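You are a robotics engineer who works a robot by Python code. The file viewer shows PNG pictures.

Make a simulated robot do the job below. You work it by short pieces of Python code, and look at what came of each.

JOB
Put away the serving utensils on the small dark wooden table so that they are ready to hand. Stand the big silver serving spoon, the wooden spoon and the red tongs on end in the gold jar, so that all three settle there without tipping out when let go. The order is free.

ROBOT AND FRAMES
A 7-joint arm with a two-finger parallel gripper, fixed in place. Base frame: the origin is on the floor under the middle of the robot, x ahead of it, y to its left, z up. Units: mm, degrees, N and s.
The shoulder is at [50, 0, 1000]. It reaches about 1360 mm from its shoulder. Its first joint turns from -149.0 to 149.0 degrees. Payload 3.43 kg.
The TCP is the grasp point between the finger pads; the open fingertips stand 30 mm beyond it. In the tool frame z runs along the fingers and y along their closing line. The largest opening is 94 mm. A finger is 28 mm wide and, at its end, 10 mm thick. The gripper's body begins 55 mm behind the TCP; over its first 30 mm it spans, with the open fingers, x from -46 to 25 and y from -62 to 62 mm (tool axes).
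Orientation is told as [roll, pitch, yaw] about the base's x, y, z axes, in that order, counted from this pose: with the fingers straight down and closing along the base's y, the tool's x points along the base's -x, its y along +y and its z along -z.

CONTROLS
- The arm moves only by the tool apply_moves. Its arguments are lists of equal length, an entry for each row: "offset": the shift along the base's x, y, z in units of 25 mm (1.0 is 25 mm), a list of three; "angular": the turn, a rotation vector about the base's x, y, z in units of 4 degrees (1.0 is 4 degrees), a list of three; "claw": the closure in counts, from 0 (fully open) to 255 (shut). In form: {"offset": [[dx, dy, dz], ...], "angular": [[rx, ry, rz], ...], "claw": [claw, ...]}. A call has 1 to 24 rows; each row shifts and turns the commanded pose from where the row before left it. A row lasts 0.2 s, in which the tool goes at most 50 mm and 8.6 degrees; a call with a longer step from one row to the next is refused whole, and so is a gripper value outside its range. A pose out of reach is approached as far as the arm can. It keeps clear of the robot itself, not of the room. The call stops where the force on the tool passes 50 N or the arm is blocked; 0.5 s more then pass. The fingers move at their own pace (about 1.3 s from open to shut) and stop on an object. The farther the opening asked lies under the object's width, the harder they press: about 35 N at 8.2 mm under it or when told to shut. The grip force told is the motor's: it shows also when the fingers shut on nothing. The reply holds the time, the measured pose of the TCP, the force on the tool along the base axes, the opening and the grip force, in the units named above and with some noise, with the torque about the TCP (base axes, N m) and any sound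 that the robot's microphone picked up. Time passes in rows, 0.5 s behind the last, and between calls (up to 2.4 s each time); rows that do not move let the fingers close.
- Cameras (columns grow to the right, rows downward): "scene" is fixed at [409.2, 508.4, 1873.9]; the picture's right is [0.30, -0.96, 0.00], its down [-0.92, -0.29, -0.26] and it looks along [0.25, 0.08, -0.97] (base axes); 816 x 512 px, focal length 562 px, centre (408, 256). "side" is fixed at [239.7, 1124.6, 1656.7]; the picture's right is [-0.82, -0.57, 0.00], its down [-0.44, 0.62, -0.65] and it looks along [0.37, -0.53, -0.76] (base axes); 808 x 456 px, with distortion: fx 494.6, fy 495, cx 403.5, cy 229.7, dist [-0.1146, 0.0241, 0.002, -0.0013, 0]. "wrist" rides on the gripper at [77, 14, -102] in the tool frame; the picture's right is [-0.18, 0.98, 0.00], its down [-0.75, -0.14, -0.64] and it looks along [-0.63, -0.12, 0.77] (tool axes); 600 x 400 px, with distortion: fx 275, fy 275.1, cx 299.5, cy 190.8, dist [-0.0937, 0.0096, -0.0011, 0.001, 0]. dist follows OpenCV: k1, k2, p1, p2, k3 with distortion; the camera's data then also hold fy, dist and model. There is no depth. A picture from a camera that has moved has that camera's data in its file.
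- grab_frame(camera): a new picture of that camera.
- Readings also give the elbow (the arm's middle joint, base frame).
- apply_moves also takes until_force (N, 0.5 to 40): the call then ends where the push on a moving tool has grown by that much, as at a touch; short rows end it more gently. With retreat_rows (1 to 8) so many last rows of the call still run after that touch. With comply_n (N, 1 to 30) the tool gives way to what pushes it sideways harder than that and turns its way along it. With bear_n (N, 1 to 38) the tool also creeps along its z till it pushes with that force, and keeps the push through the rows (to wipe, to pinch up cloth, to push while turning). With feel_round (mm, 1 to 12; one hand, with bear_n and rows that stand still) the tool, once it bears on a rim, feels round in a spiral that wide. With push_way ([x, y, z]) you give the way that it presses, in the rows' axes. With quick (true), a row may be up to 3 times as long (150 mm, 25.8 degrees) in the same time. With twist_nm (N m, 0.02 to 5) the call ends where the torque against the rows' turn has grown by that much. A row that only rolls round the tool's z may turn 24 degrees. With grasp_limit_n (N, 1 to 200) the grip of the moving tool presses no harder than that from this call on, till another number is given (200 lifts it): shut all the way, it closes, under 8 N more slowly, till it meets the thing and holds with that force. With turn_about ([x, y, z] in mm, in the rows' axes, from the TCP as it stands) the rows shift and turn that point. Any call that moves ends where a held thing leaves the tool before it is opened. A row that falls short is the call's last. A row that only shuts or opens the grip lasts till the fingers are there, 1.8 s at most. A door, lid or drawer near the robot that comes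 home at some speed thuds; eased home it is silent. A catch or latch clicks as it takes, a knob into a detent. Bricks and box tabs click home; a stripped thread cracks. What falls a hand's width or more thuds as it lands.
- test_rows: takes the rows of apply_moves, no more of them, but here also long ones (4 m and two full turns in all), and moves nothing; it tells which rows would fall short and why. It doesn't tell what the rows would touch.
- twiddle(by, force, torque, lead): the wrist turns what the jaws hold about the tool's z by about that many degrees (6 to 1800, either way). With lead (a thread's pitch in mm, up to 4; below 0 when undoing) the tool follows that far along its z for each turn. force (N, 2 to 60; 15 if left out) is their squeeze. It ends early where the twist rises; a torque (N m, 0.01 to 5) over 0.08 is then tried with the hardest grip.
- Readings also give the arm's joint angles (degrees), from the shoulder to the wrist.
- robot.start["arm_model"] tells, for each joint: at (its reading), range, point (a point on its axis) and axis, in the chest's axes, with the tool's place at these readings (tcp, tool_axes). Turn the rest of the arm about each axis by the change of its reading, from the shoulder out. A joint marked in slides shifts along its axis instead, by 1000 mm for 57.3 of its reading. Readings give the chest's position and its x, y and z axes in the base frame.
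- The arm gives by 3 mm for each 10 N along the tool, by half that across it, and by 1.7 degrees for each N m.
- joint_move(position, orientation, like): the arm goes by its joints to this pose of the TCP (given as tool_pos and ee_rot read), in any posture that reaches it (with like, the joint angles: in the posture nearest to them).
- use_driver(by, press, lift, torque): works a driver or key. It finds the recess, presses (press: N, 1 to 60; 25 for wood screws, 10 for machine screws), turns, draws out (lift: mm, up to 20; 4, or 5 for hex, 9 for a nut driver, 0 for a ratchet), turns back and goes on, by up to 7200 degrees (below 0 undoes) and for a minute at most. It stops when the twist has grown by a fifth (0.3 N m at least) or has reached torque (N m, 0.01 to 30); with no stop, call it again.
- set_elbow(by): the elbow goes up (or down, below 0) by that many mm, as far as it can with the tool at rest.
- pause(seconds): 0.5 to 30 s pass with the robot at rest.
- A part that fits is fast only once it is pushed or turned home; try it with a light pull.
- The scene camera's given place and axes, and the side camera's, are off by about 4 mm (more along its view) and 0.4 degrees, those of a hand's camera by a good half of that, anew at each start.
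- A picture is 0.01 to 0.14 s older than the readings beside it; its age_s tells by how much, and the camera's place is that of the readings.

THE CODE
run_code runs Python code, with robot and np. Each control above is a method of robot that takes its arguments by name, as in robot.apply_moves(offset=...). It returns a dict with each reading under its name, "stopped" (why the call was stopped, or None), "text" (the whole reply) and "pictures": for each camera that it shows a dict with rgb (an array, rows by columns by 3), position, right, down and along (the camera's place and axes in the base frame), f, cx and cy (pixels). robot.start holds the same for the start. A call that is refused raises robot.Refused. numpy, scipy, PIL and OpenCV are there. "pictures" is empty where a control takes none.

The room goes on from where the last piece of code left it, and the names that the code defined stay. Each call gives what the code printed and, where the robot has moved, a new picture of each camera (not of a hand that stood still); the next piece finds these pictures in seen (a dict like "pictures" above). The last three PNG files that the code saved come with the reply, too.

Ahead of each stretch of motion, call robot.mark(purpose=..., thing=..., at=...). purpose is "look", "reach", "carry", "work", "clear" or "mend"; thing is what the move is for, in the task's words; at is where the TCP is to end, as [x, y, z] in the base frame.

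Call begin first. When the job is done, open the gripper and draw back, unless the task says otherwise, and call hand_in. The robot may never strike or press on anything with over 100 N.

Request:
begin()

```text
The code runs in /workdir/runs/start0.
clock: 0.0
tool_pos: [221.2, 767.4, 1061.7]
ee_rot: [0.0, 0.0, 0.0]
ft_force: [-0.2, 1.0, 0.3]
torque: [-0.01, 0.03, 0.01]
opening: 94.3
grip_force: 0.1
joint angles: [-77.5, 108.4, 10.0, 8.8, 0.0, -108.4, 77.5]
elbow: [197.7, 676.6, 1232.3]
chest position: [-0.8, -0.6, 1000.5]
chest axes: [[1.0, 0.0004, 0.0], [-0.0004, 1.0, 0.0], [0.0, 0.0, 1.0]]
at 0 s; pictures: scene, wrist, side
```

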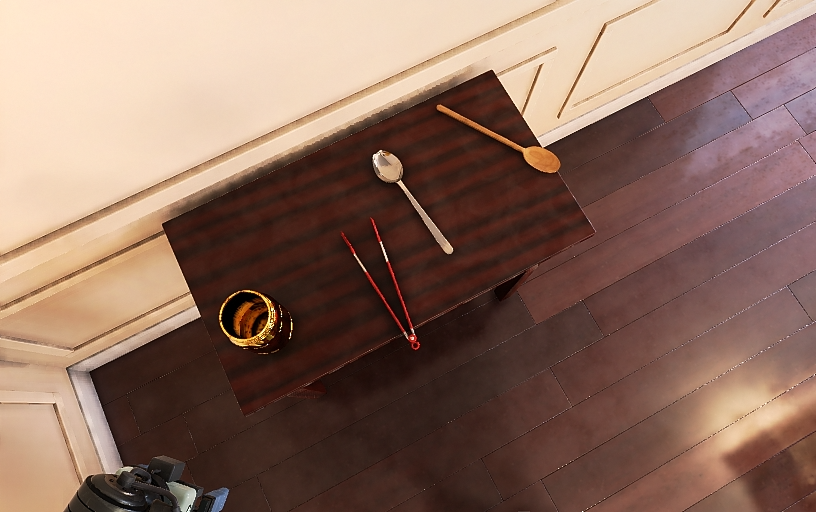

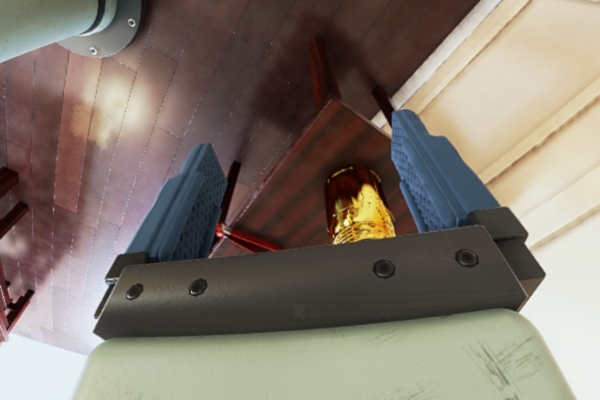

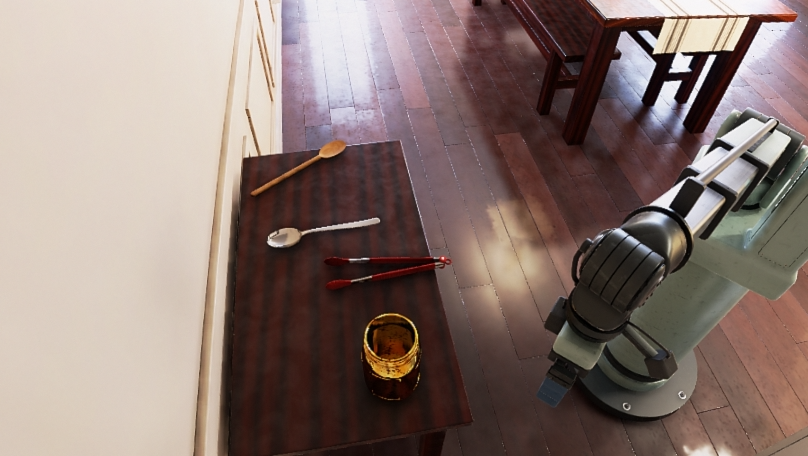

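```python
import cv2, pprint
from PIL import Image
s=robot.start
for k,v in s.items():
    if k!='pictures': print(k, v)
for k,p in s['pictures'].items():
    print(k,{a:b for a,b in p.items() if a!='rgb'})
def crop(p,box,sc,name,gam=1.0):
    im=p['rgb'] if isinstance(p,dict) else p
    x0,y0,x1,y1=box
    a=im[y0:y1,x0:x1].astype(np.float32)/255
    a=(a**gam*255).astype(np.uint8)
    a=cv2.resize(a,None,fx=sc,fy=sc,interpolation=cv2.INTER_CUBIC)
    Image.fromarray(a).save(name)
P=s['pictures']
crop(P['scene'],(150,50,610,430),3,'a.png',0.7)
crop(P['side'],(220,120,490,456),4,'b.png',0.7)
```

```text
stopped None
text clock: 0.0
tool_pos: [221.2, 767.4, 1061.7]
ee_rot: [0.0, 0.0, 0.0]
ft_force: [-0.2, 1.0, 0.3]
torque: [-0.01, 0.03, 0.01]
opening: 94.3
grip_force: 0.1
joint angles: [-77.5, 108.4, 10.0, 8.8, 0.0, -108.4, 77.5]
elbow: [197.7, 676.6, 1232.3]
chest position: [-0.8, -0.6, 1000.5]
chest axes: [[1.0, 0.0004, 0.0], [-0.0004, 1.0, 0.0], [0.0, 0.0, 1.0]]
clock 0.0
tool_pos [221.2, 767.4, 1061.7]
ee_rot [0.0, 0.0, 0.0]
ft_force [-0.2, 1.0, 0.3]
torque [-0.01, 0.03, 0.01]
opening 94.3
grip_force 0.1
joint angles [-77.5, 108.4, 10.0, 8.8, 0.0, -108.4, 77.5]
elbow [197.7, 676.6, 1232.3]
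chest position [-0.8, -0.6, 1000.5]
chest axes [[1.0, 0.0004, 0.0], [-0.0004, 1.0, 0.0], [0.0, 0.0, 1.0]]
arm_model {'at': [-77.47, 108.44, 10.03, 8.81, 0.02, -108.41, 77.49], 'range': [[-147.0, 147.0], [38.0, 138.0], [0.0, 19.0], [0.0, 19.0], [-164.0, 164.0], [-115.0, 115.0], [-172.0, 172.0]], 'point': [[50.0, 0.0, -130.0], [50.0, 0.0, 0.0], [164.3, 514.0, 175.6], [200.0, 674.8, 230.5], [200.0, 674.8, 230.5], [220.6, 767.4, 262.1], [220.6, 767.5, 197.1]], 'axis': [[0.0, 0.0, -1.0], [0.9762, -0.217, 0.0], [0.2059, 0.926, 0.3163], [0.2059, 0.926, 0.3163], [0.2059, 0.926, 0.3163], [0.9762, -0.2169, -0.0003], [-0.0002, 0.0005, -1.0]], 'slides': [False, False, True, True, False, False, False], 'tcp': [220.6, 767.5, 62.1], 'tool_axes': [[-1.0, 0.0003, 0.0002], [0.0003, 1.0, 0.0005], [-0.0002, 0.0005, -1.0]]}
scene {'position': array([ 409.2,  508.4, 1873.9]), 'right': array([ 0.2964, -0.9551,  0.    ]), 'down': array([-0.9225, -0.2863, -0.2588]), 'along': array([ 0.2471,  0.0767, -0.9659]), 'f': 561.9, 'cx': 408.0, 'cy': 256.0, 'age_s': 0.047}
wrist {'position': array([ 143.6,  782.3, 1164.5]), 'right': array([0.1859, 0.9826, 0.0018]), 'down': array([ 0.7539, -0.1438,  0.6411]), 'along': array([ 0.6301, -0.1178, -0.7675]), 'f': 275.0, 'cx': 299.5, 'cy': 190.8, 'fy': 275.1, 'dist': array([-0.0937,  0.0096, -0.0011,  0.001 ,  0.    ]), 'model': 'radial', 'age_s': 0.041}
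side {'position': array([ 239.7, 1124.6, 1656.7]), 'right': array([-0.8189, -0.5739,  0.    ]), 'down': array([-0.4379,  0.6248, -0.6465]), 'along': array([ 0.371 , -0.5294, -0.7629]), 'f': 494.6, 'cx': 403.5, 'cy': 229.7, 'fy': 495.0, 'dist': array([-0.1146,  0.0241,  0.002 , -0.0013,  0.    ]), 'model': 'radial', 'age_s': 0.032}
at 0 s; pictures: a.png, b.png
```

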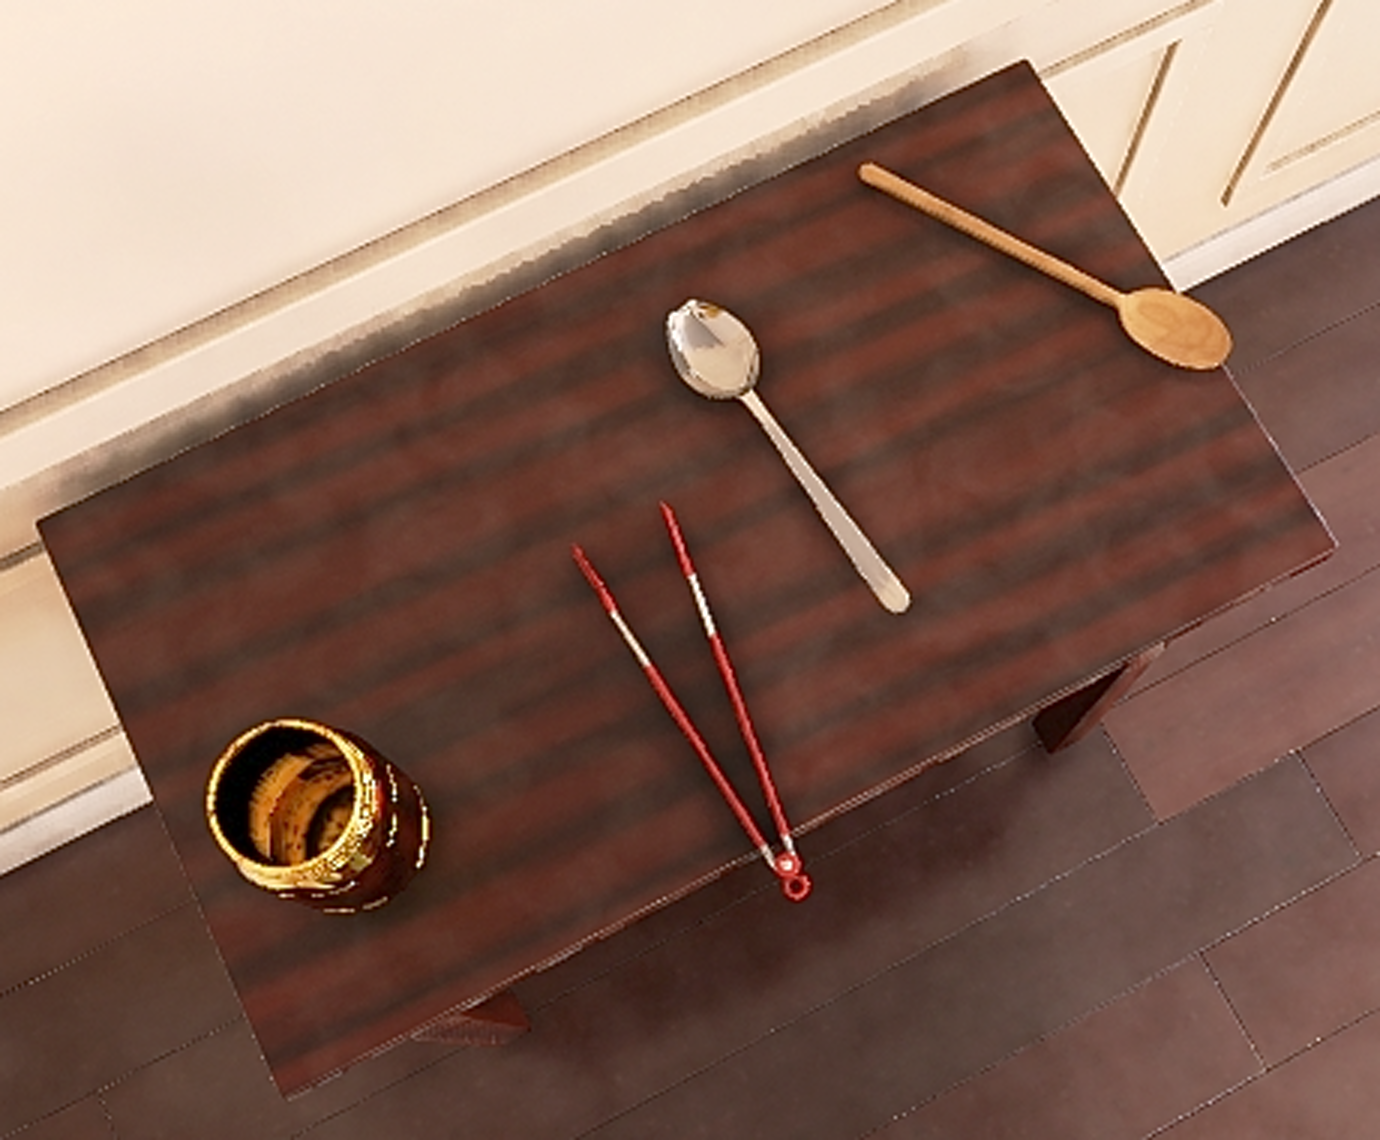

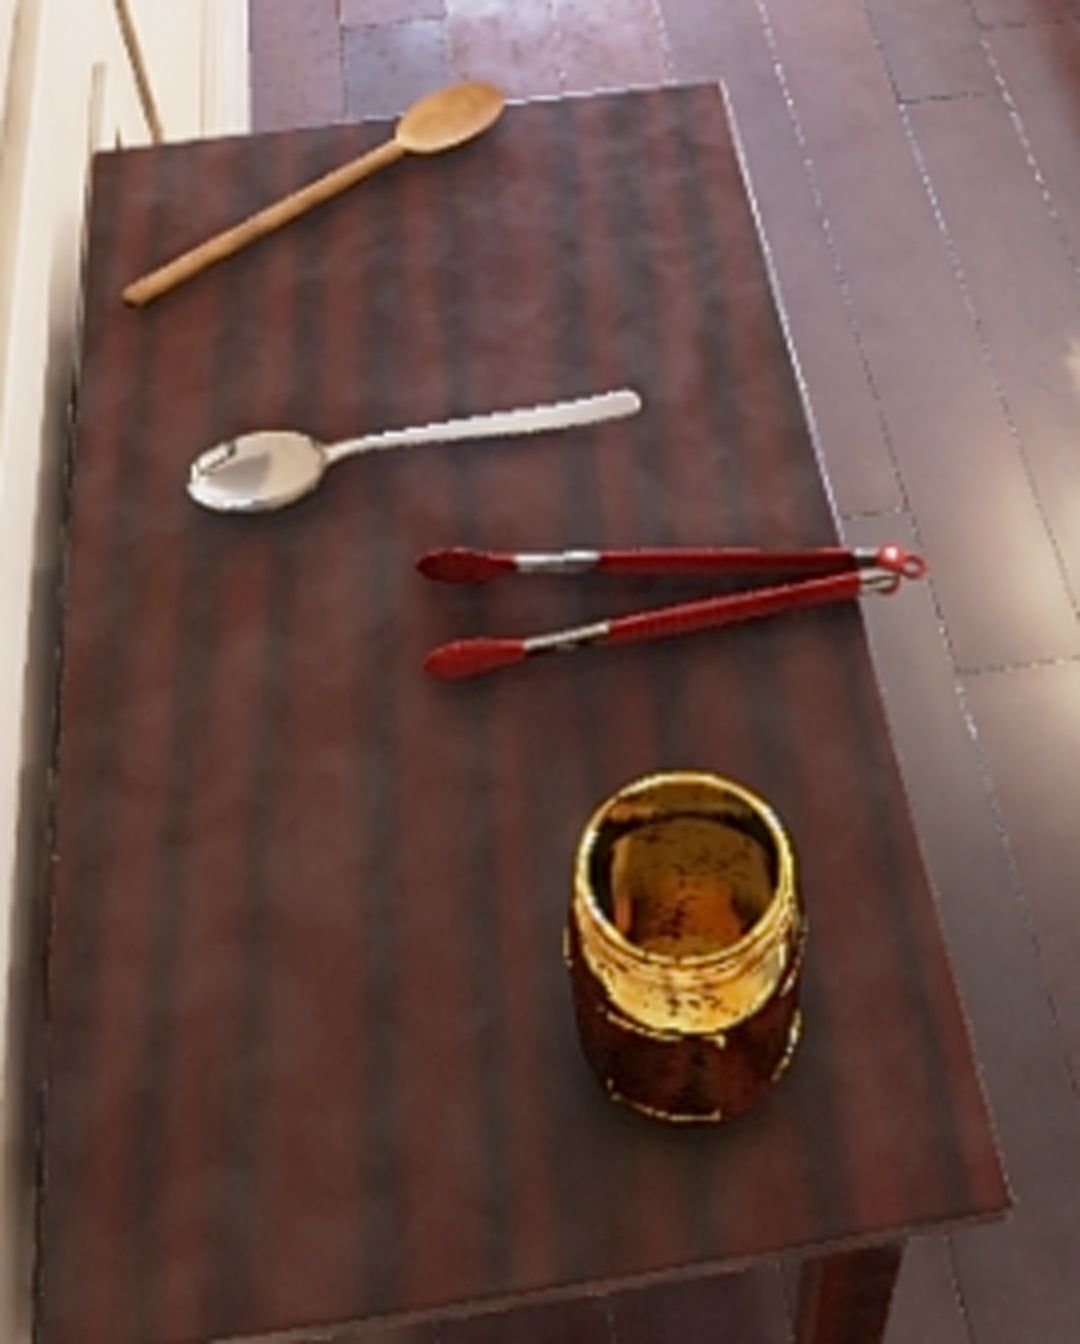

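```python
np.set_printoptions(precision=1,suppress=True)
def ray(p,uv):
    K=np.array([[p['f'],0,p['cx']],[0,p.get('fy',p['f']),p['cy']],[0,0,1.]])
    d=np.array(p.get('dist',np.zeros(5)),float)
    n=cv2.undistortPointsIter(np.array([[uv]],float),K,d,None,None,(cv2.TERM_CRITERIA_COUNT|cv2.TERM_CRITERIA_EPS,100,1e-9))[0,0]
    r=n[0]*np.array(p['right'])+n[1]*np.array(p['down'])+np.array(p['along'])
    return np.array(p['position'],float),r/np.linalg.norm(r)
def proj(p,X):
    X=np.atleast_2d(np.array(X,float))-p['position']
    c=np.stack([X@p['right'],X@p['down'],X@p['along']],1)
    K=np.array([[p['f'],0,p['cx']],[0,p.get('fy',p['f']),p['cy']],[0,0,1.]])
    d=np.array(p.get('dist',np.zeros(5)),float)
    return cv2.projectPoints(c,np.zeros(3),np.zeros(3),K,d)[0][:,0]
def tri(*obs):
    A=np.zeros((3,3));b=np.zeros(3);R=[]
    for p,uv in obs:
        o,r=ray(p,uv);M=np.eye(3)-np.outer(r,r);A+=M;b+=M@o;R.append((o,M))
    X=np.linalg.solve(A,b)
    return X,[round(float(np.linalg.norm(M@(X-o))),1) for o,M in R]
def onz(p,uv,z):
    o,r=ray(p,uv);return o+r*(z-o[2])/r[2]
A=lambda x,y:((x+.5)/3-.5+150,(y+.5)/3-.5+50)
B=lambda x,y:((x+.5)/4-.5+220,(y+.5)/4-.5+120)
pts={'c_far_wall':((1026,60),(93,153)),'c_far_room':((1337,545),(722,82)),'c_near_room':((285,1092),(1012,1203)),
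'w_end':((861,170),(125,298)),'w_tip':((1229,352),(502,92)),'w_neck':((1120,301),(402,143)),
's_end':((903,610),(640,401)),'s_tip':((685,301),(188,487)),'s_neck':((746,394),(327,455)),
't_tipR':((665,502),(416,566)),'t_tipL':((574,545),(424,668)),'t_ring':((796,886),(912,567)),'t_hinge':((787,864),(890,554)),
't_Rm1':((692,574),(516,563)),'t_Rm2':((713,635),(598,560)),'t_Lm1':((614,613),(525,646)),'t_Lm2':((647,665),(608,630)),
'jar':((286,796),(685,867))}
for k,(a,b) in pts.items():
    print(k,*tri((P['scene'],A(*a)),(P['side'],B(*b))))
```

```text
c_far_wall [1167.5  548.7  768.9] [7.8, 7.8]
c_far_room [861.9 244.6 768.5] [5.2, 5.2]
c_near_room [308.4 802.  764.9] [3.9, 3.9]
w_end [1036.2  638.9  780.7] [7.5, 7.5]
w_tip [974.  349.6 778.2] [4.2, 4.2]
w_neck [987.9 433.7 784.4] [6.1, 6.1]
s_end [728.5 517.  771.6] [5.7, 5.7]
s_tip [895.  726.3 784.5] [4.3, 4.3]
s_neck [841.1 664.3 788.1] [6.2, 6.2]
t_tipR [749.7 693.3 784.9] [5.5, 5.5]
t_tipL [701.7 742.2 786.2] [5.3, 5.3]
t_ring [529.  531.5 776.6] [6.0, 6.0]
t_hinge [538.9 540.8 791.2] [5.8, 5.8]
t_Rm1 [706.4 659.8 784.5] [5.3, 5.3]
t_Rm2 [669.9 633.1 786. ] [5.4, 5.4]
t_Lm1 [665.2 701.1 787.8] [6.3, 6.3]
t_Lm2 [636.6 668.1 788.2] [5.1, 5.1]
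jar [474.5 817.9 929.8] [4.5, 4.5]
at 0 s; pictures: none, as the robot has not moved
```

```python
def avg(cam,n=6):
    ps=[robot.grab_frame(camera=cam)['pictures'][cam] for _ in range(n)]
    p=dict(ps[0]);p['rgb']=np.mean([q['rgb'].astype(float) for q in ps],0).round().astype(np.uint8)
    for k in ('position','right','down','along'): p[k]=np.mean([q[k] for q in ps],0)
    return p
P0={c:avg(c) for c in ('scene','side','wrist')}
crop(P0['wrist'],(100,20,540,290),3,'a.png',0.7)
crop(P0['side'],(510,200,720,430),5,'b.png',0.7)
crop(P0['scene'],(50,430,250,512),6,'c.png',0.7)
print(onz(P0['scene'],(89,372),0),onz(P0['scene'],(123,465),0),onz(P0['scene'],(200,318),0),onz(P0['scene'],(815,13),0))
print(onz(P0['scene'],A(37,523),767))
```

```text
[ 204.  1537.6    0. ] [ -25.4 1310.5    0. ] [ 476.3 1259.6    0. ] [2297.9 -569.7    0. ]
[ 606.9 1103.2  767. ]
at 0 s; pictures: a.png, b.png, c.png
```

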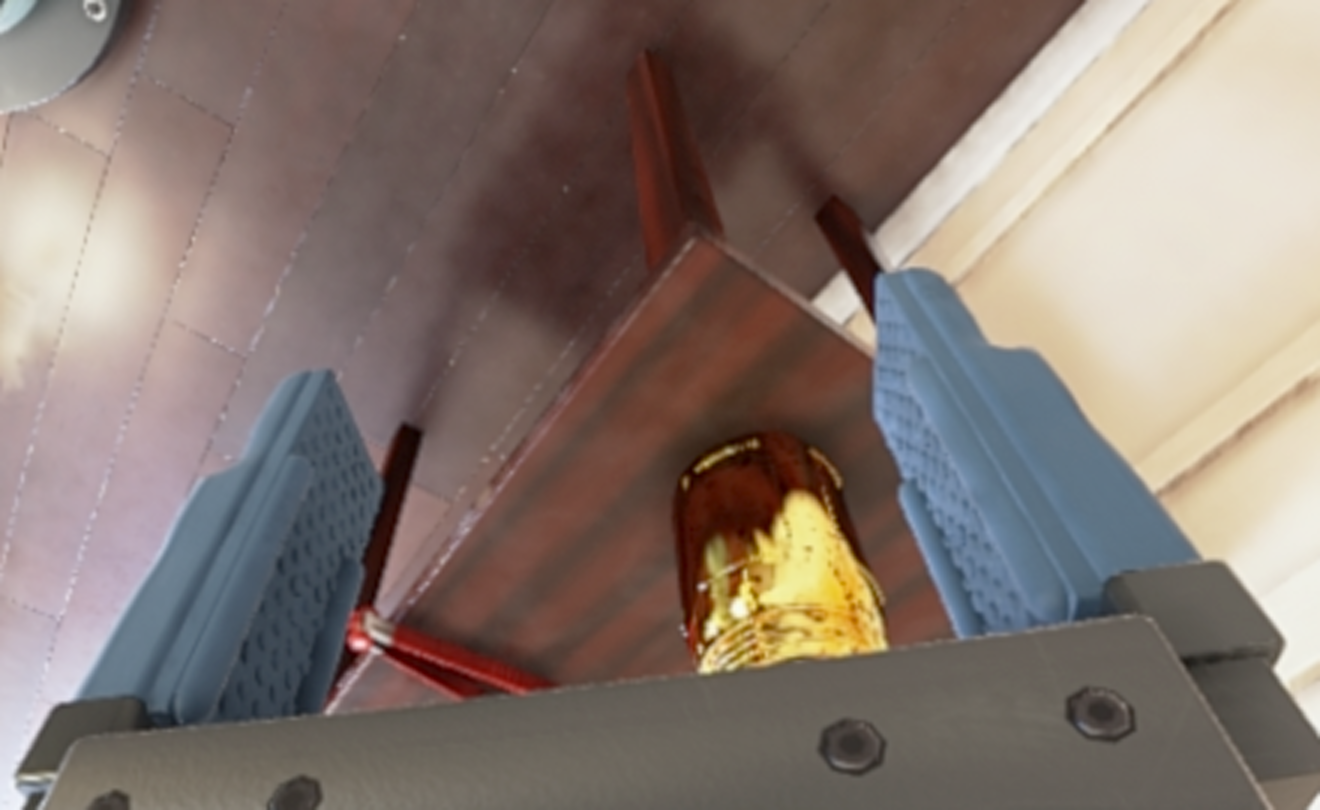

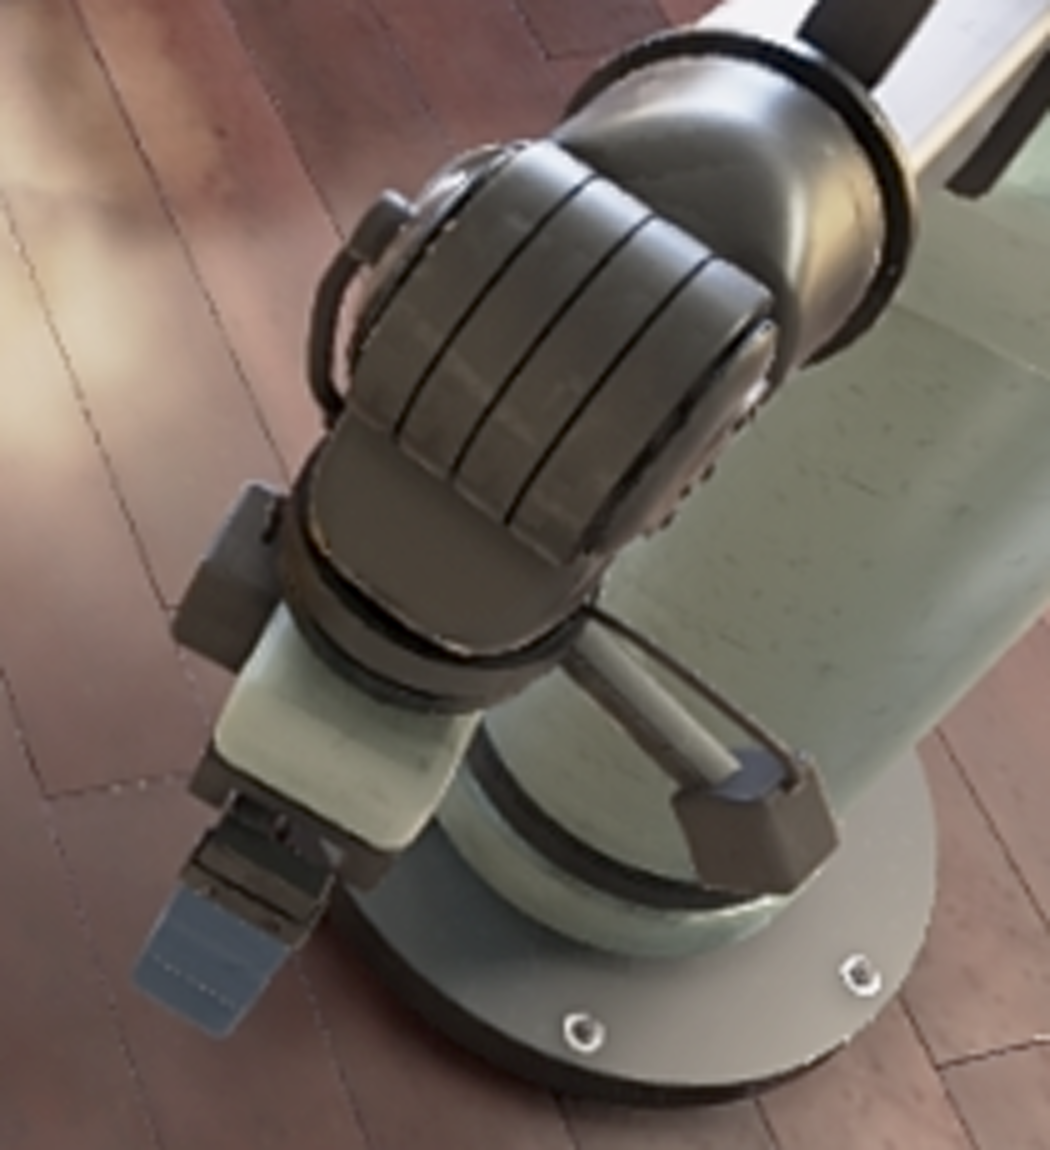

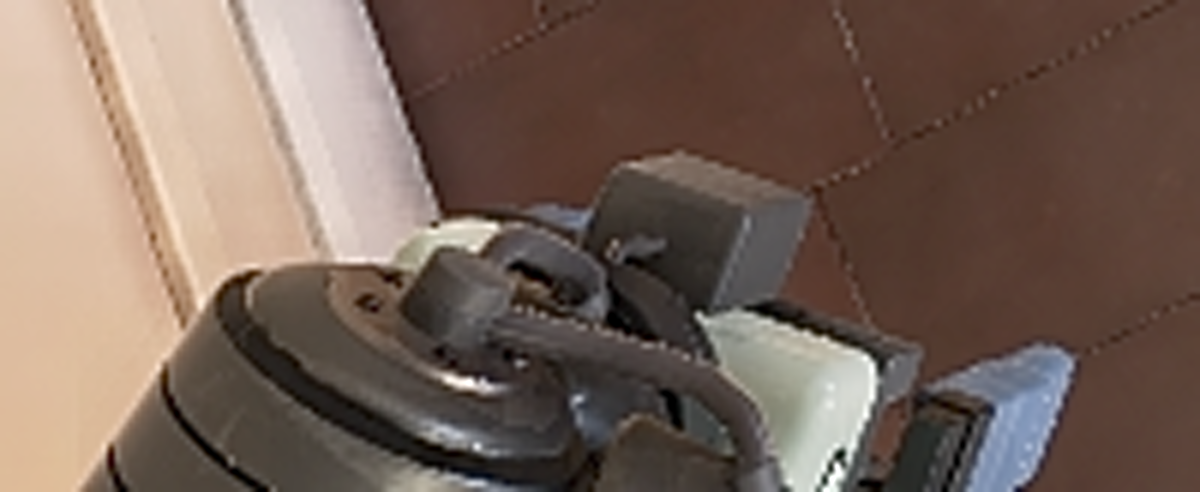

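```python
from scipy.spatial.transform import Rotation as Rot, Slerp
R0=np.diag([-1.,1,-1])
def Rtool(rpy): return Rot.from_euler('xyz',rpy,degrees=True).as_matrix()@R0
def rpy_of(R): return Rot.from_matrix(R@R0).as_euler('xyz',degrees=True)
def view(p,box,sc,name=None,gam=0.7,lines=(),pts=(),grid=0):
    x0,y0,x1,y1=box
    a=p['rgb'][y0:y1,x0:x1].astype(np.float32)/255
    a=cv2.resize((a**gam*255).astype(np.uint8),None,fx=sc,fy=sc,interpolation=cv2.INTER_CUBIC)
    T=lambda uv:((np.array(uv)-[x0,y0]+.5)*sc-.5)
    for L in lines:
        cv2.polylines(a,[(T(proj(p,L))*16).round().astype(np.int32)],False,(0,255,0),1,cv2.LINE_AA,4)
    for X in pts:
        q=T(proj(p,X))[0];cv2.drawMarker(a,(int(round(q[0])),int(round(q[1]))),(0,255,255),cv2.MARKER_CROSS,10,1)
    if name: Image.fromarray(a).save(name)
    return a
def fingers(pos,R,op):
    L=[]
    for s_ in (1,-1):
        y0=s_*op/2;y1=s_*(op/2+10)
        L.append([[14,y0,-20],[14,y0,30],[-14,y0,30],[-14,y0,-20]])
        L.append([[14,y0,30],[14,y1,30],[-14,y1,30],[-14,y0,30]])
    return [np.array(l)@R.T+pos for l in L]
F=fingers(np.array(s['tool_pos']),R0,94.3)
view(P0['wrist'],(150,80,480,270),4,'a.png',lines=F)
view(P0['side'],(520,350,600,420),10,'b.png',lines=F)
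view(P0['scene'],(170,465,250,512),12,'c.png',lines=F)
```

```text
at 0 s; pictures: a.png, b.png, c.png
```

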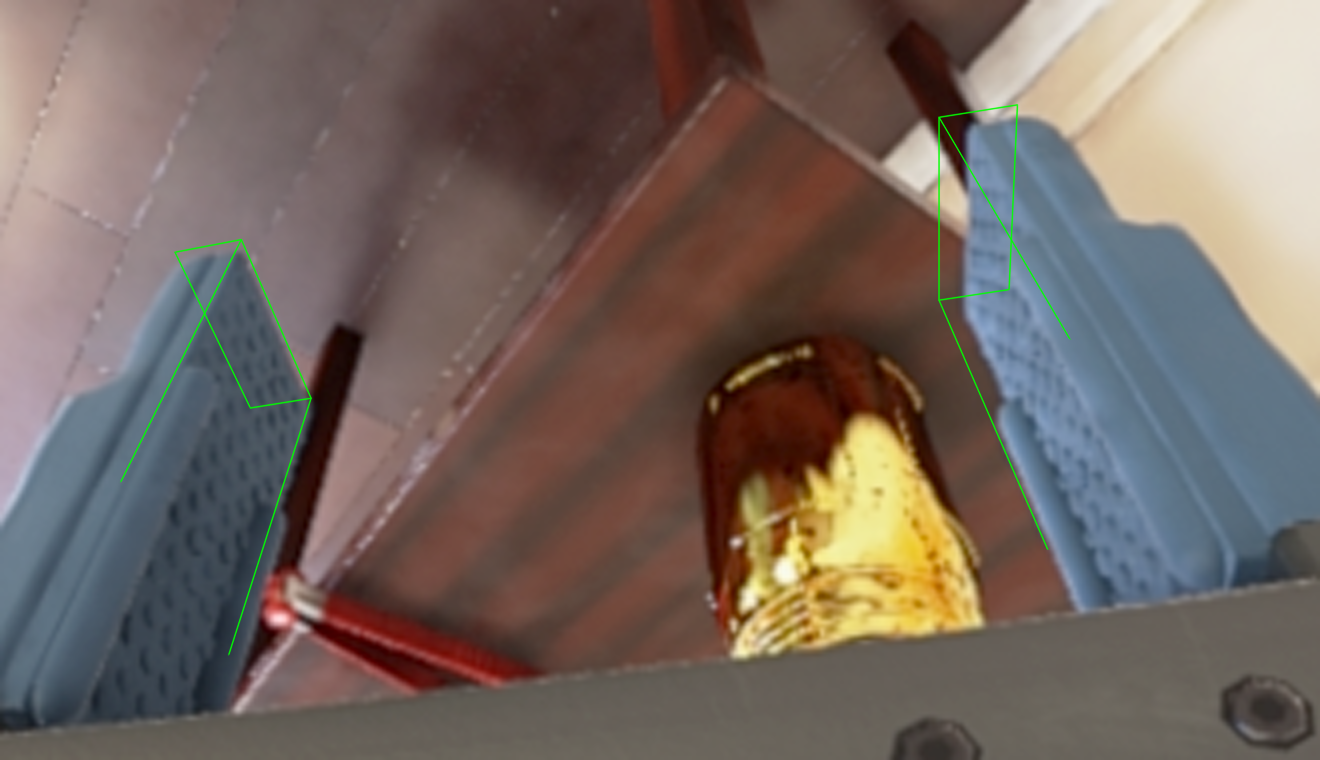

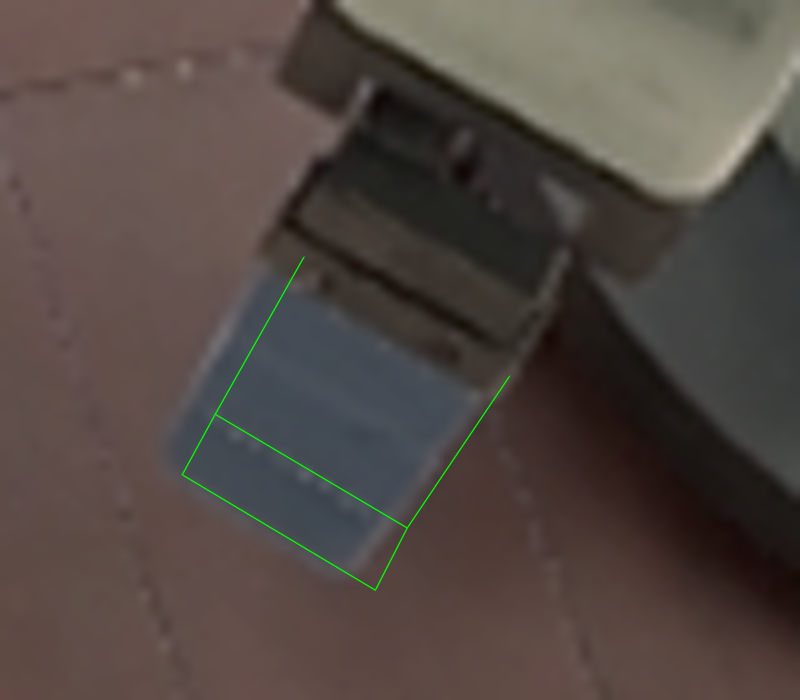

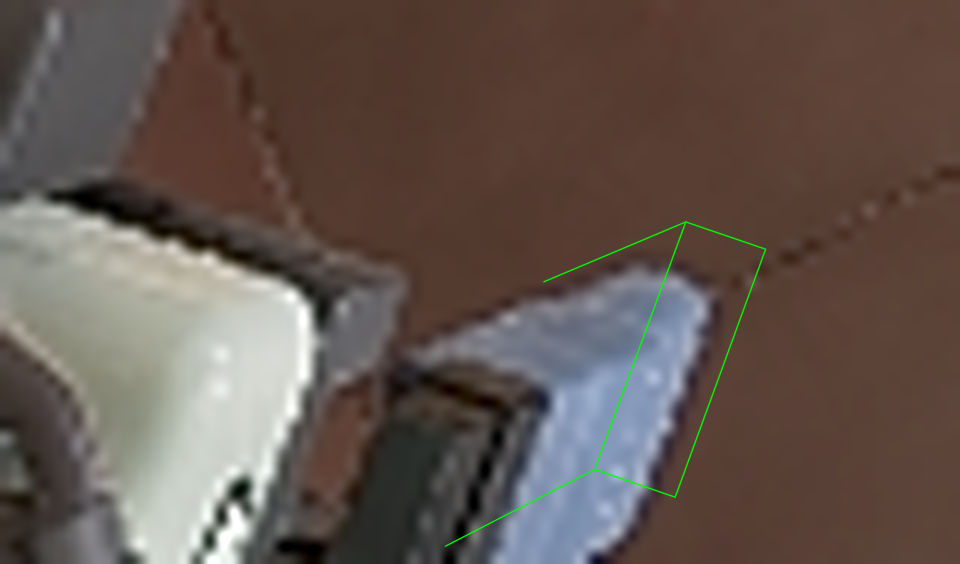

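```python
from scipy.optimize import least_squares
def V(box,sc): return lambda x,y:((x+.5)/sc-.5+box[0],(y+.5)/sc-.5+box[1])
def corr(p,c):
    q=dict(p);M=np.stack([p['right'],p['down'],p['along']],1)
    U,_,Vt=np.linalg.svd(M);M=U@Vt
    q['position']=np.array(p['position'])+M@c[:3]
    M=M@Rot.from_rotvec(np.radians(c[3:])).as_matrix()
    q['right'],q['down'],q['along']=M.T;return q
OBS=[];KNOWN=[]
for k,(a,b) in pts.items():
    sg=1.0 if k in('w_tip','s_tip','c_far_wall') else 0.6
    OBS+= [(k,'scene',P0['scene'],A(*a),sg),(k,'side',P0['side'],B(*b),sg)]
W=V((150,80),4)
OBS+=[('c_near_room','wrist',P0['wrist'],W(731,72),0.8),('t_hinge','wrist',P0['wrist'],W(277,616),1.5)]
OBS+=[('bolt1','wrist',P0['wrist'],(131.5,22.5),1.5),('bolt1','side',P0['side'],V((510,200),5)(860,975),1.),
      ('bolt2','wrist',P0['wrist'],(93.5,51),1.5),('bolt2','side',P0['side'],V((510,200),5)(585,1031),1.)]
tp=np.array(s['tool_pos'])
KNOWN+=[(tp+R0@[0,58,30],'side',P0['side'],V((520,350),10)(255,525),1.),
 (tp+R0@[-14,-58,30],'scene',P0['scene'],V((170,465),12)(718,285),1.),
 (tp+R0@[0,-49,30],'wrist',P0['wrist'],W(277,328),2.),(tp+R0@[0,49,30],'wrist',P0['wrist'],W(967,222),2.)]
CAMS=['scene','side','wrist']
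def BA(verbose=True):
    global CC,PT
    names=sorted({o[0] for o in OBS})
    X0=[tri(*[(o[2],o[3]) for o in OBS if o[0]==n])[0] for n in names]
    def res(x,rep=False):
        C={c:x[6*i:6*i+6] for i,c in enumerate(CAMS)};X=dict(zip(names,x[18:].reshape(-1,3)))
        r=[C['scene']/[4,4,6,.35,.35,.35],C['side']/[4,4,6,.35,.35,.35],C['wrist']/[2,2,3,.2,.2,.2]]
        for n,c,p,uv,sg in OBS:
            e=proj(corr(p,C[c]),X[n])[0]-uv;r.append(e/sg)
            if rep and np.abs(e/sg).max()>1.3: print('  res',n,c,e)
        for Xk,c,p,uv,sg in KNOWN:
            e=proj(corr(p,C[c]),Xk)[0]-uv;r.append(e/sg)
            if rep: print('  known',c,e)
        z=np.array([X[n][2] for n in names if n.startswith('c_')]);r.append((z-(z.mean() if ZT is None else ZT))/1.)
        return np.concatenate(r)
    o=least_squares(res,np.r_[np.zeros(18),np.ravel(X0)],loss='soft_l1',diff_step=None,x_scale=1.0)
    CC={c:o.x[6*i:6*i+6] for i,c in enumerate(CAMS)};PT=dict(zip(names,o.x[18:].reshape(-1,3)))
    if verbose:
        res(o.x,True)
        for c in CAMS: print(c,np.round(CC[c],2).tolist())
        for n in names: print(n,PT[n])
ZT=None
BA()
C=lambda d,c:corr(d[c],CC[c])
```

```text
res c_near_room side [-1.  -0.3]
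  res t_hinge wrist [0.4 2.6]
  res bolt2 side [18.  -0.6]
  known side [-3.6  3. ]
  known scene [-0.  -0.7]
  known wrist [-25.4   1.9]
  known wrist [-0.2 -4.3]
scene [2.47, -0.75, -4.23, 0.25, 0.27, -0.12]
side [7.08, -7.49, -1.12, -0.41, -0.05, -0.04]
wrist [10.04, -3.9, 21.86, 0.01, -1.83, -0.41]
bolt1 [ 157.6  926.9 1371.3]
bolt2 [ 152.1  881.4 1259.2]
c_far_room [871.1 232.2 756.3]
c_far_wall [1181.2  540.6  756.4]
c_near_room [308.9 796.7 756.4]
jar [476.1 812.7 925.8]
s_end [734.3 508.9 761.7]
s_neck [848.1 657.9 779. ]
s_tip [902.8 720.8 775.4]
t_Lm1 [669.7 695.1 779.5]
t_Lm2 [640.7 661.8 780. ]
t_Rm1 [711.6 653.4 775.8]
t_Rm2 [674.6 626.4 777.5]
t_hinge [541.9 532.8 781.3]
t_ring [531.9 523.7 767.7]
t_tipL [706.8 736.7 777.7]
t_tipR [755.4 687.3 776.2]
w_end [1046.3  632.2  770.6]
w_neck [998.4 424.2 773. ]
w_tip [985.6 338.8 765.4]
at 0 s; pictures: none, as the robot has not moved
```

```python
for o in OBS:
    if o[0].startswith('bolt'): print(o[0],o[1],onz(o[2],o[3],25))
BO=[o for o in OBS if o[0].startswith('bolt')]
OBS=[o for o in OBS if not o[0].startswith('bolt')]
BA()
```

```text
bolt1 wrist [153.  139.5  25. ]
bolt1 side [-200.3   50.5   25. ]
bolt2 wrist [205.9 -71.5  25. ]
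bolt2 side [-45.  198.8  25. ]
  known side [-0.2 -0.5]
  known scene [ 0.6 -0.1]
  known wrist [-0.4  0.1]
  known wrist [ 0.3 -1.7]
scene [3.88, -1.11, -1.29, 0.2, 0.1, -0.03]
side [0.38, 0.87, 2.31, -0.18, 0.23, -0.1]
wrist [-1.61, -0.83, 1.0, -0.05, -0.06, -0.05]
c_far_room [870.1 234.1 752.9]
c_far_wall [1179.9  542.1  752.9]
c_near_room [308.5 800.  752.9]
jar [476.7 815.6 920.5]
s_end [733.9 510.8 758. ]
s_neck [847.9 659.8 774.7]
s_tip [902.6 722.7 771.1]
t_Lm1 [669.6 697.3 775.3]
t_Lm2 [640.7 664.  775.8]
t_Rm1 [711.5 655.5 771.7]
t_Rm2 [674.5 628.5 773.3]
t_hinge [541.6 535.2 779.5]
t_ring [531.7 525.9 763.9]
t_tipL [706.7 738.9 773.6]
t_tipR [755.3 689.3 772. ]
w_end [1045.9  633.8  766.3]
w_neck [997.4 425.9 769.6]
w_tip [984.2 340.8 762.7]
at 0 s; pictures: none, as the robot has not moved
```

```python
def circ(c,r,z): 
    t=np.linspace(0,2*np.pi,60);return np.stack([c[0]+r*np.cos(t),c[1]+r*np.sin(t),np.full(60,z)],1)
J=PT['jar'].copy()
L=[circ(J,44,J[2]),circ(J,52,880),circ(J,52,770)]
a=view(C(P0,'scene'),(205,275,305,370),7,lines=L,gam=.5);b=view(C(P0,'side'),(345,308,440,403),7,lines=L,gam=.5)
a0=view(C(P0,'scene'),(205,275,305,370),7,gam=.5);b0=view(C(P0,'side'),(345,308,440,403),7,gam=.5)
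Image.fromarray(np.vstack([np.hstack([a,b]),np.hstack([a0,b0])])).save('a.png')
view(C(P0,'wrist'),(300,150,420,255),7,'b.png',lines=L,gam=.5)
view(C(P0,'side'),(255,205,465,300),7,'c.png',gam=.6);
```

```text
at 0 s; pictures: a.png, b.png, c.png
```

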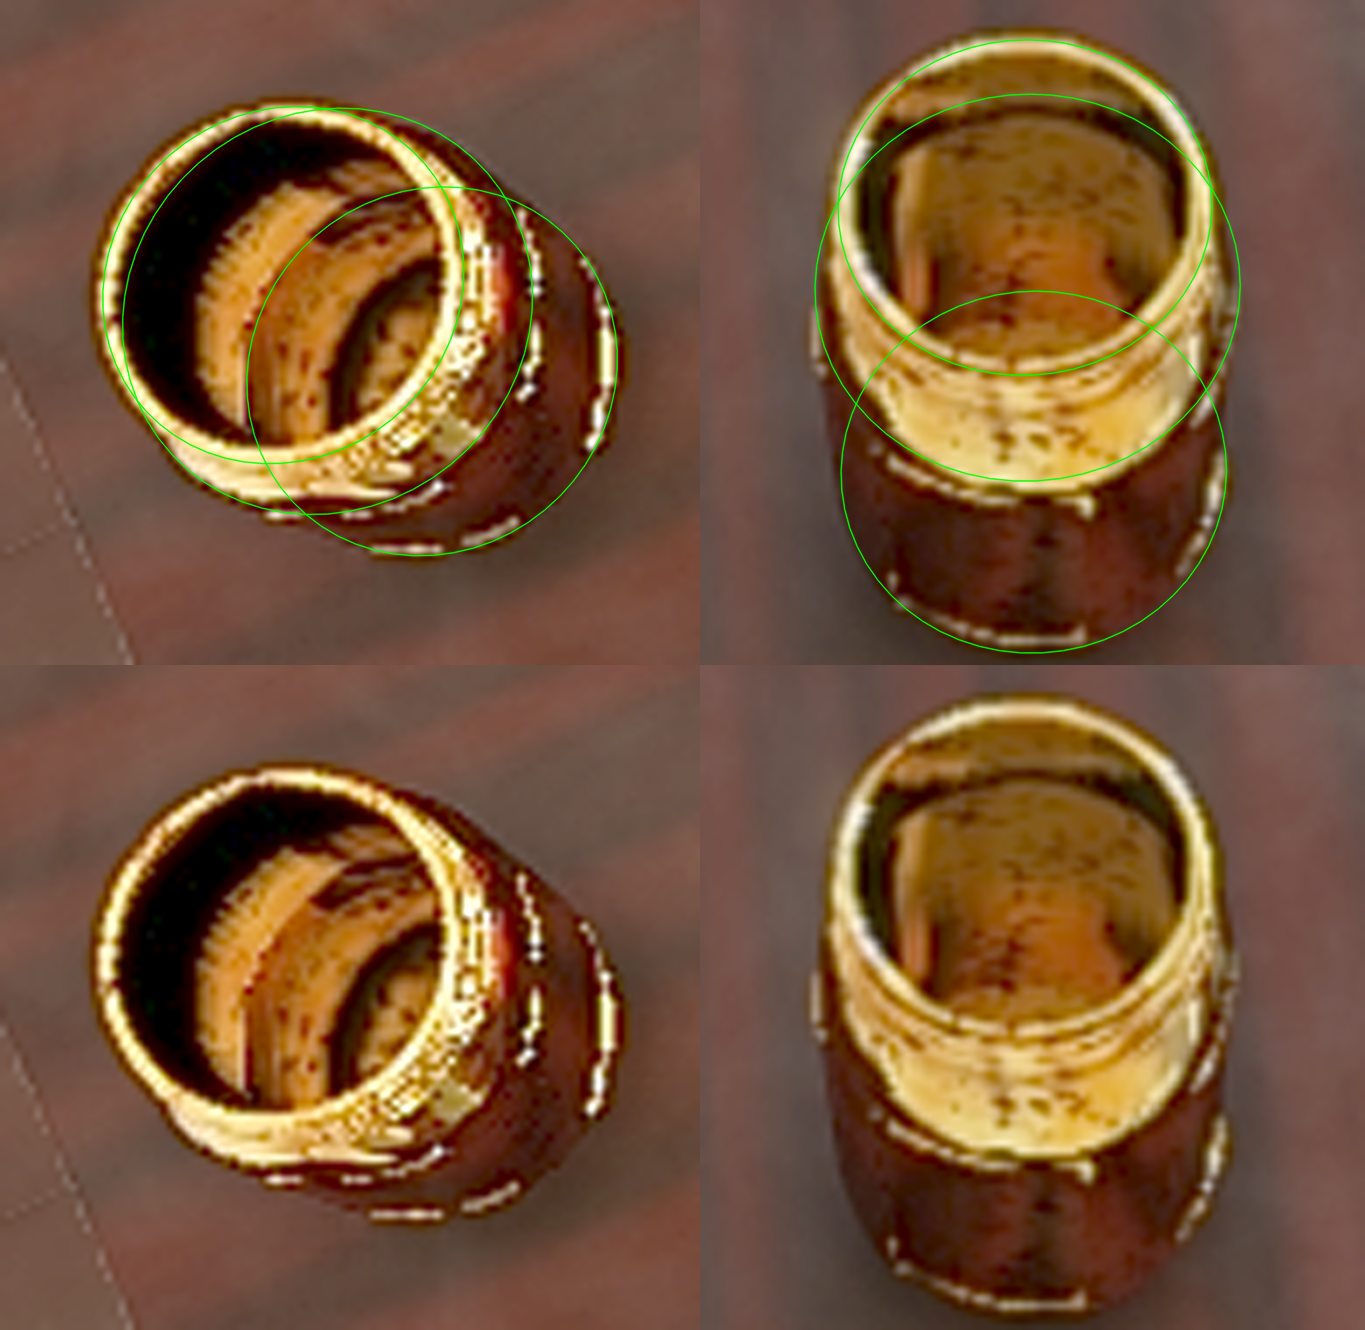

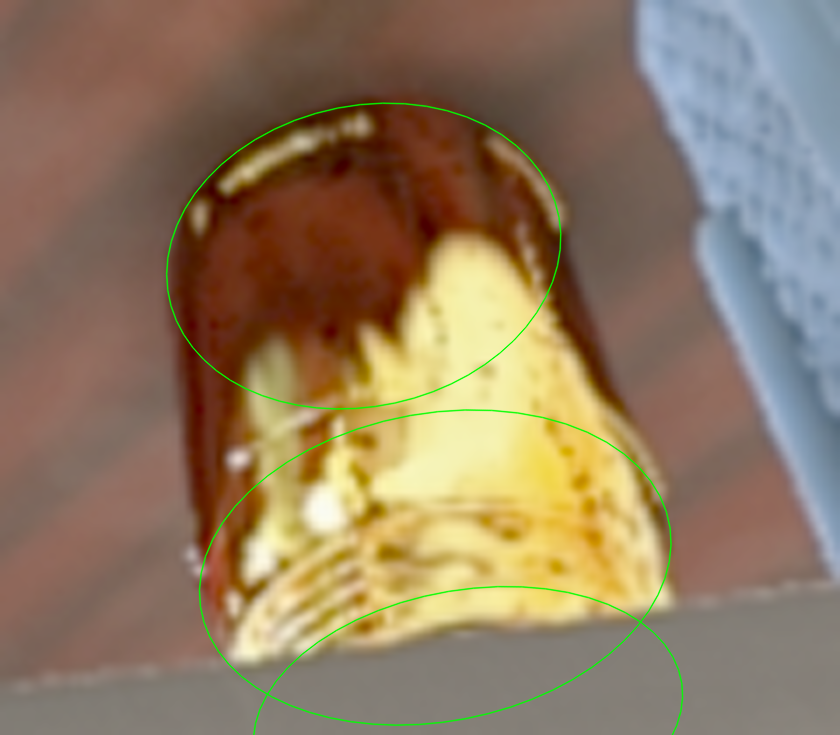

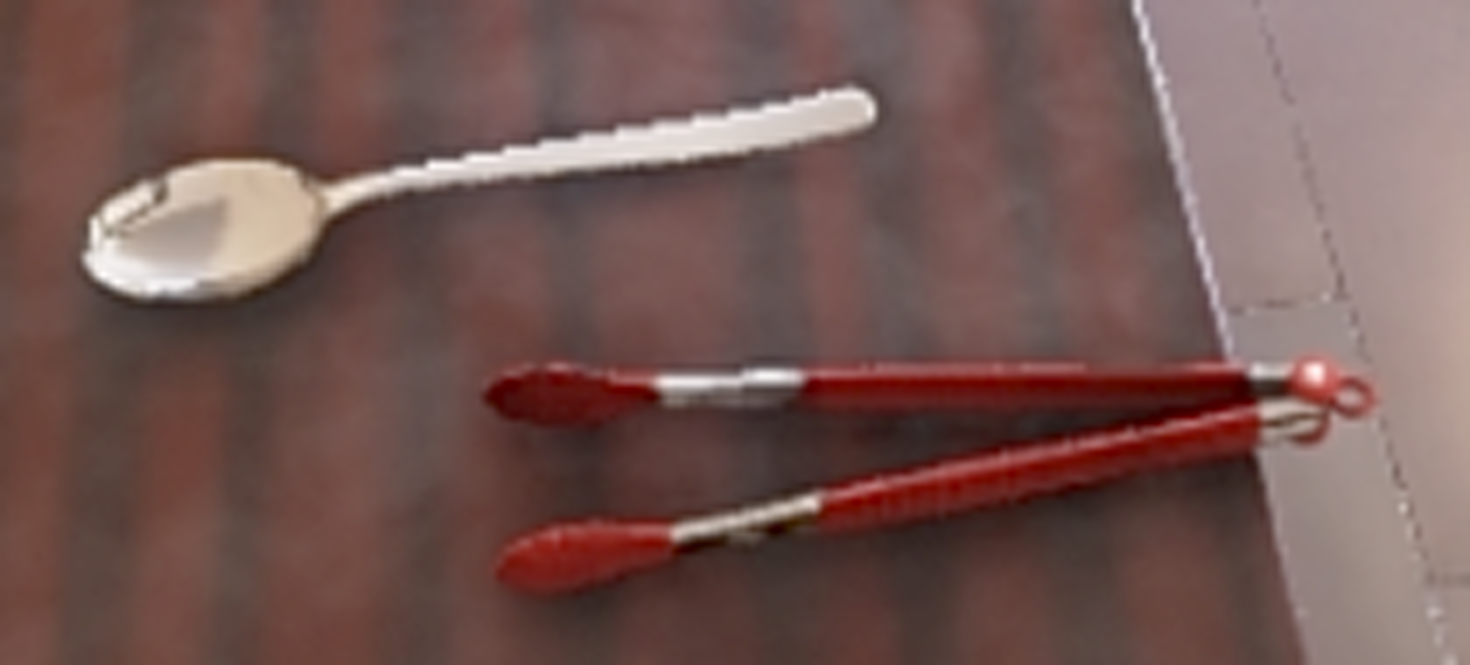

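```python
AM=s['arm_model'];Z=np.array([0,0,1.])
def fk(q):
    p=np.array(AM['tcp']);R=np.array(AM['tool_axes']).T
    for i in range(6,-1,-1):
        ax=np.array(AM['axis'][i]);d=q[i]-AM['at'][i]
        if AM['slides'][i]: p=p+ax*d*1000/57.3
        else:
            M=Rot.from_rotvec(ax/np.linalg.norm(ax)*np.radians(d)).as_matrix();o=np.array(AM['point'][i]);p=o+M@(p-o);R=M@R
    return p+[0,0,1000],R
def ik(p,R,q0):
    def f(q):
        a,b=fk(q);return np.r_[a-p,300*Rot.from_matrix(b@R.T).as_rotvec(),1e-3*(q-q0)]
    return least_squares(f,np.array(q0,float)).x
def az(d): return np.array([np.cos(np.radians(d)),np.sin(np.radians(d)),0])
def Rins(h,beta,cam_up):
    z=az(h)*np.cos(np.radians(beta))-Z*np.sin(np.radians(beta))
    x=az(h)*np.sin(np.radians(beta))+Z*np.cos(np.radians(beta))
    if not cam_up:x=-x
    return np.stack([x,np.cross(z,x),z],1)
q0=np.array(s['joint angles'])
for nm,G,yaw,up in (('silver',[776,564,790],51.5,True),('wood',[1025,536,790],78,False),('tongs',[680,667,790],43.5,False)):
  for h in (110,130):
    Ra=Rtool([0,0,yaw]);Rb=Rins(h,5,up);q=ik(np.array(G),Ra,q0)
    print(nm,h,'turn',np.degrees(Rot.from_matrix(Rb@Ra.T).magnitude()).round())
    sl=Slerp([0,1],Rot.from_matrix([Ra,Rb]))
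    for i,t in enumerate(np.linspace(0,1,13)):
        p=np.array(G)*(1-t)+t*np.array([J[0],J[1],1145]);p[2]=790+355*(1-(1-t)**2)
        q=ik(p,sl(t).as_matrix(),q)
        if i%3==0:print('   ',q)
    print('  end',ik(np.array([J[0],J[1],960])+20*az(h),Rins(h,16,up),q))
```

```text
silver 110 turn 138.0
    [-37.8  89.4  12.6  11.4   0.  -89.4 -13.7]
    [ -39.3   97.7   13.5   12.3   22.7 -109.    17.2]
    [ -40.9  101.6   13.3   12.1   49.7 -108.5   53.7]
    [-44.4 102.6  11.8  10.6  68.7 -90.1  83.8]
    [-51.8 101.5   9.7   8.5  77.4 -60.2 106.3]
  end [-53.4  91.1   9.6   8.4  70.4 -58.4 101.5]
silver 130 turn 124.0
    [-37.8  89.4  12.6  11.4   0.  -89.4 -13.7]
    [ -40.1   97.7   13.9   12.7   19.2 -112.4   14. ]
    [ -41.9  101.5   14.2   13.    46.6 -117.8   49.6]
    [ -44.8  102.2   13.3   12.1   69.7 -105.2   80.7]
    [-50.1 100.6  11.5  10.3  83.2 -81.1 101.6]
  end [-51.8  91.   11.2  10.   73.5 -78.9  94.3]
wood 110 turn 90.0
    [-28.8  89.5  18.2  17.    0.  -89.5 -49.2]
    [-32.2  97.5  15.2  14.   19.4 -88.2 -51.4]
    [-36.7 102.6  12.9  11.7  38.1 -82.5 -53. ]
    [-43.2 104.1  11.    9.8  56.3 -72.1 -58.7]
    [-51.8 101.5   9.7   8.5  77.4 -60.2 -73.7]
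  end [-53.4  91.1   9.6   8.4  70.4 -58.4 -78.5]
wood 130 turn 97.0
    [-28.8  89.5  18.2  17.    0.  -89.5 -49.2]
    [-31.8  97.4  15.6  14.4  21.3 -92.2 -55. ]
    [-36.  102.1  13.8  12.6  42.5 -91.4 -58.8]
    [-41.9 103.2  12.3  11.1  63.  -86.6 -65.2]
    [-50.1 100.6  11.5  10.3  83.2 -81.1 -78.4]
  end [-51.8  91.   11.2  10.   73.5 -78.9 -85.7]
tongs 110 turn 104.0
    [-46.6  89.4  12.6  11.4   0.  -89.4   3.1]
    [-47.8  98.7  10.9   9.7  12.9 -80.6  -9.3]
    [-48.6 104.   10.    8.8  29.7 -70.9 -24.4]
    [-49.8 104.7   9.5   8.3  51.3 -62.3 -45.4]
    [-51.8 101.5   9.7   8.5  77.4 -60.2 -73.7]
  end [-53.4  91.1   9.6   8.4  70.4 -58.4 -78.5]
tongs 130 turn 115.0
    [-46.6  89.4  12.6  11.4   0.  -89.4   3.1]
    [-46.9  98.6  11.1   9.9  17.1 -83.2 -13.8]
    [-46.9 103.4  10.6   9.4  38.  -78.3 -32.4]
    [-47.7 103.7  10.7   9.5  61.1 -76.5 -54.2]
    [-50.1 100.6  11.5  10.3  83.2 -81.1 -78.4]
  end [-51.8  91.   11.2  10.   73.5 -78.9 -85.7]
at 0 s; pictures: none, as the robot has not moved
```

```python
from math import comb
cmd={'p':np.array(s['tool_pos'],float),'R':R0.copy(),'c':0}
def claw_of(op): return int(round(np.clip(255*(1-op/94.),0,255)))
def bez(Ps,t):
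    n=len(Ps)-1;return sum(comb(n,i)*t**i*(1-t)**(n-i)*np.array(P,float) for i,P in enumerate(Ps))
sm=lambda t:(lambda t:t*t*(3-2*t))(np.clip(t,0,1))
def slerp(Ra,Rb,t): return Rot.from_rotvec(t*Rot.from_matrix(Rb@Ra.T).as_rotvec()).as_matrix()@Ra
def path(ctrl,Rb,n,c=None,rw=(0,1)):
    out=[]
    for i in range(1,n+1):
        t=i/n
        out.append((bez([cmd['p']]+list(ctrl),sm(t)),slerp(cmd['R'],Rb,sm((t-rw[0])/(rw[1]-rw[0]))),cmd['c'] if c is None else c))
    return out
def rows(W):
    p,R=cmd['p'],cmd['R'];o=[];a=[];c=[]
    for q,S,k in W:
        o.append(((q-p)/25).tolist());a.append((np.degrees(Rot.from_matrix(S@R.T).as_rotvec())/4).tolist());c.append(int(k));p,R=q,S
    return dict(offset=o,angular=a,claw=c)
def check(W):
    r=rows(W);print('max step',np.linalg.norm(r['offset'],axis=1).max()*25,np.linalg.norm(r['angular'],axis=1).max()*4)
    print(robot.test_rows(**r)['text'])
def go(W,**kw):
    global last
    r=robot.apply_moves(**rows(W),**kw);last=r
    if r['stopped']: cmd.update(p=np.array(r['tool_pos'],float),R=Rtool(r['ee_rot']),c=W[-1][2])
    else: cmd.update(p=np.array(W[-1][0]),R=W[-1][1],c=W[-1][2])
    print(r['text']);print('STOPPED',r['stopped'],'| cmd',cmd['p'],rpy_of(cmd['R']));return r
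us=PT['s_tip']-PT['s_end'];us[2]=0;us/=np.linalg.norm(us)
Gs=PT['s_end']+68*us
yaw=np.degrees(np.arctan2(us[1],us[0]))
T=np.array([Gs[0],Gs[1],845.])
Wp=path([[520,640,1062],[T[0],T[1],980],T],Rtool([0,0,yaw]),22,claw_of(44),rw=(0,.85))
check(Wp)
robot.mark(purpose='reach',thing='big silver serving spoon',at=T.tolist())
r=go(Wp)
```

```text
max step 51.89700482621766 4.123333133467037
every row is in reach
Traceback (most recent call last):
  File "code9", line 35, in <module>
    r=go(Wp)
  File "code9", line 24, in go
    r=robot.apply_moves(**rows(W),**kw);last=r
Refused: row 8 steps farther than a row can; nothing moved
at 0 s; pictures: scene, wrist, side
```

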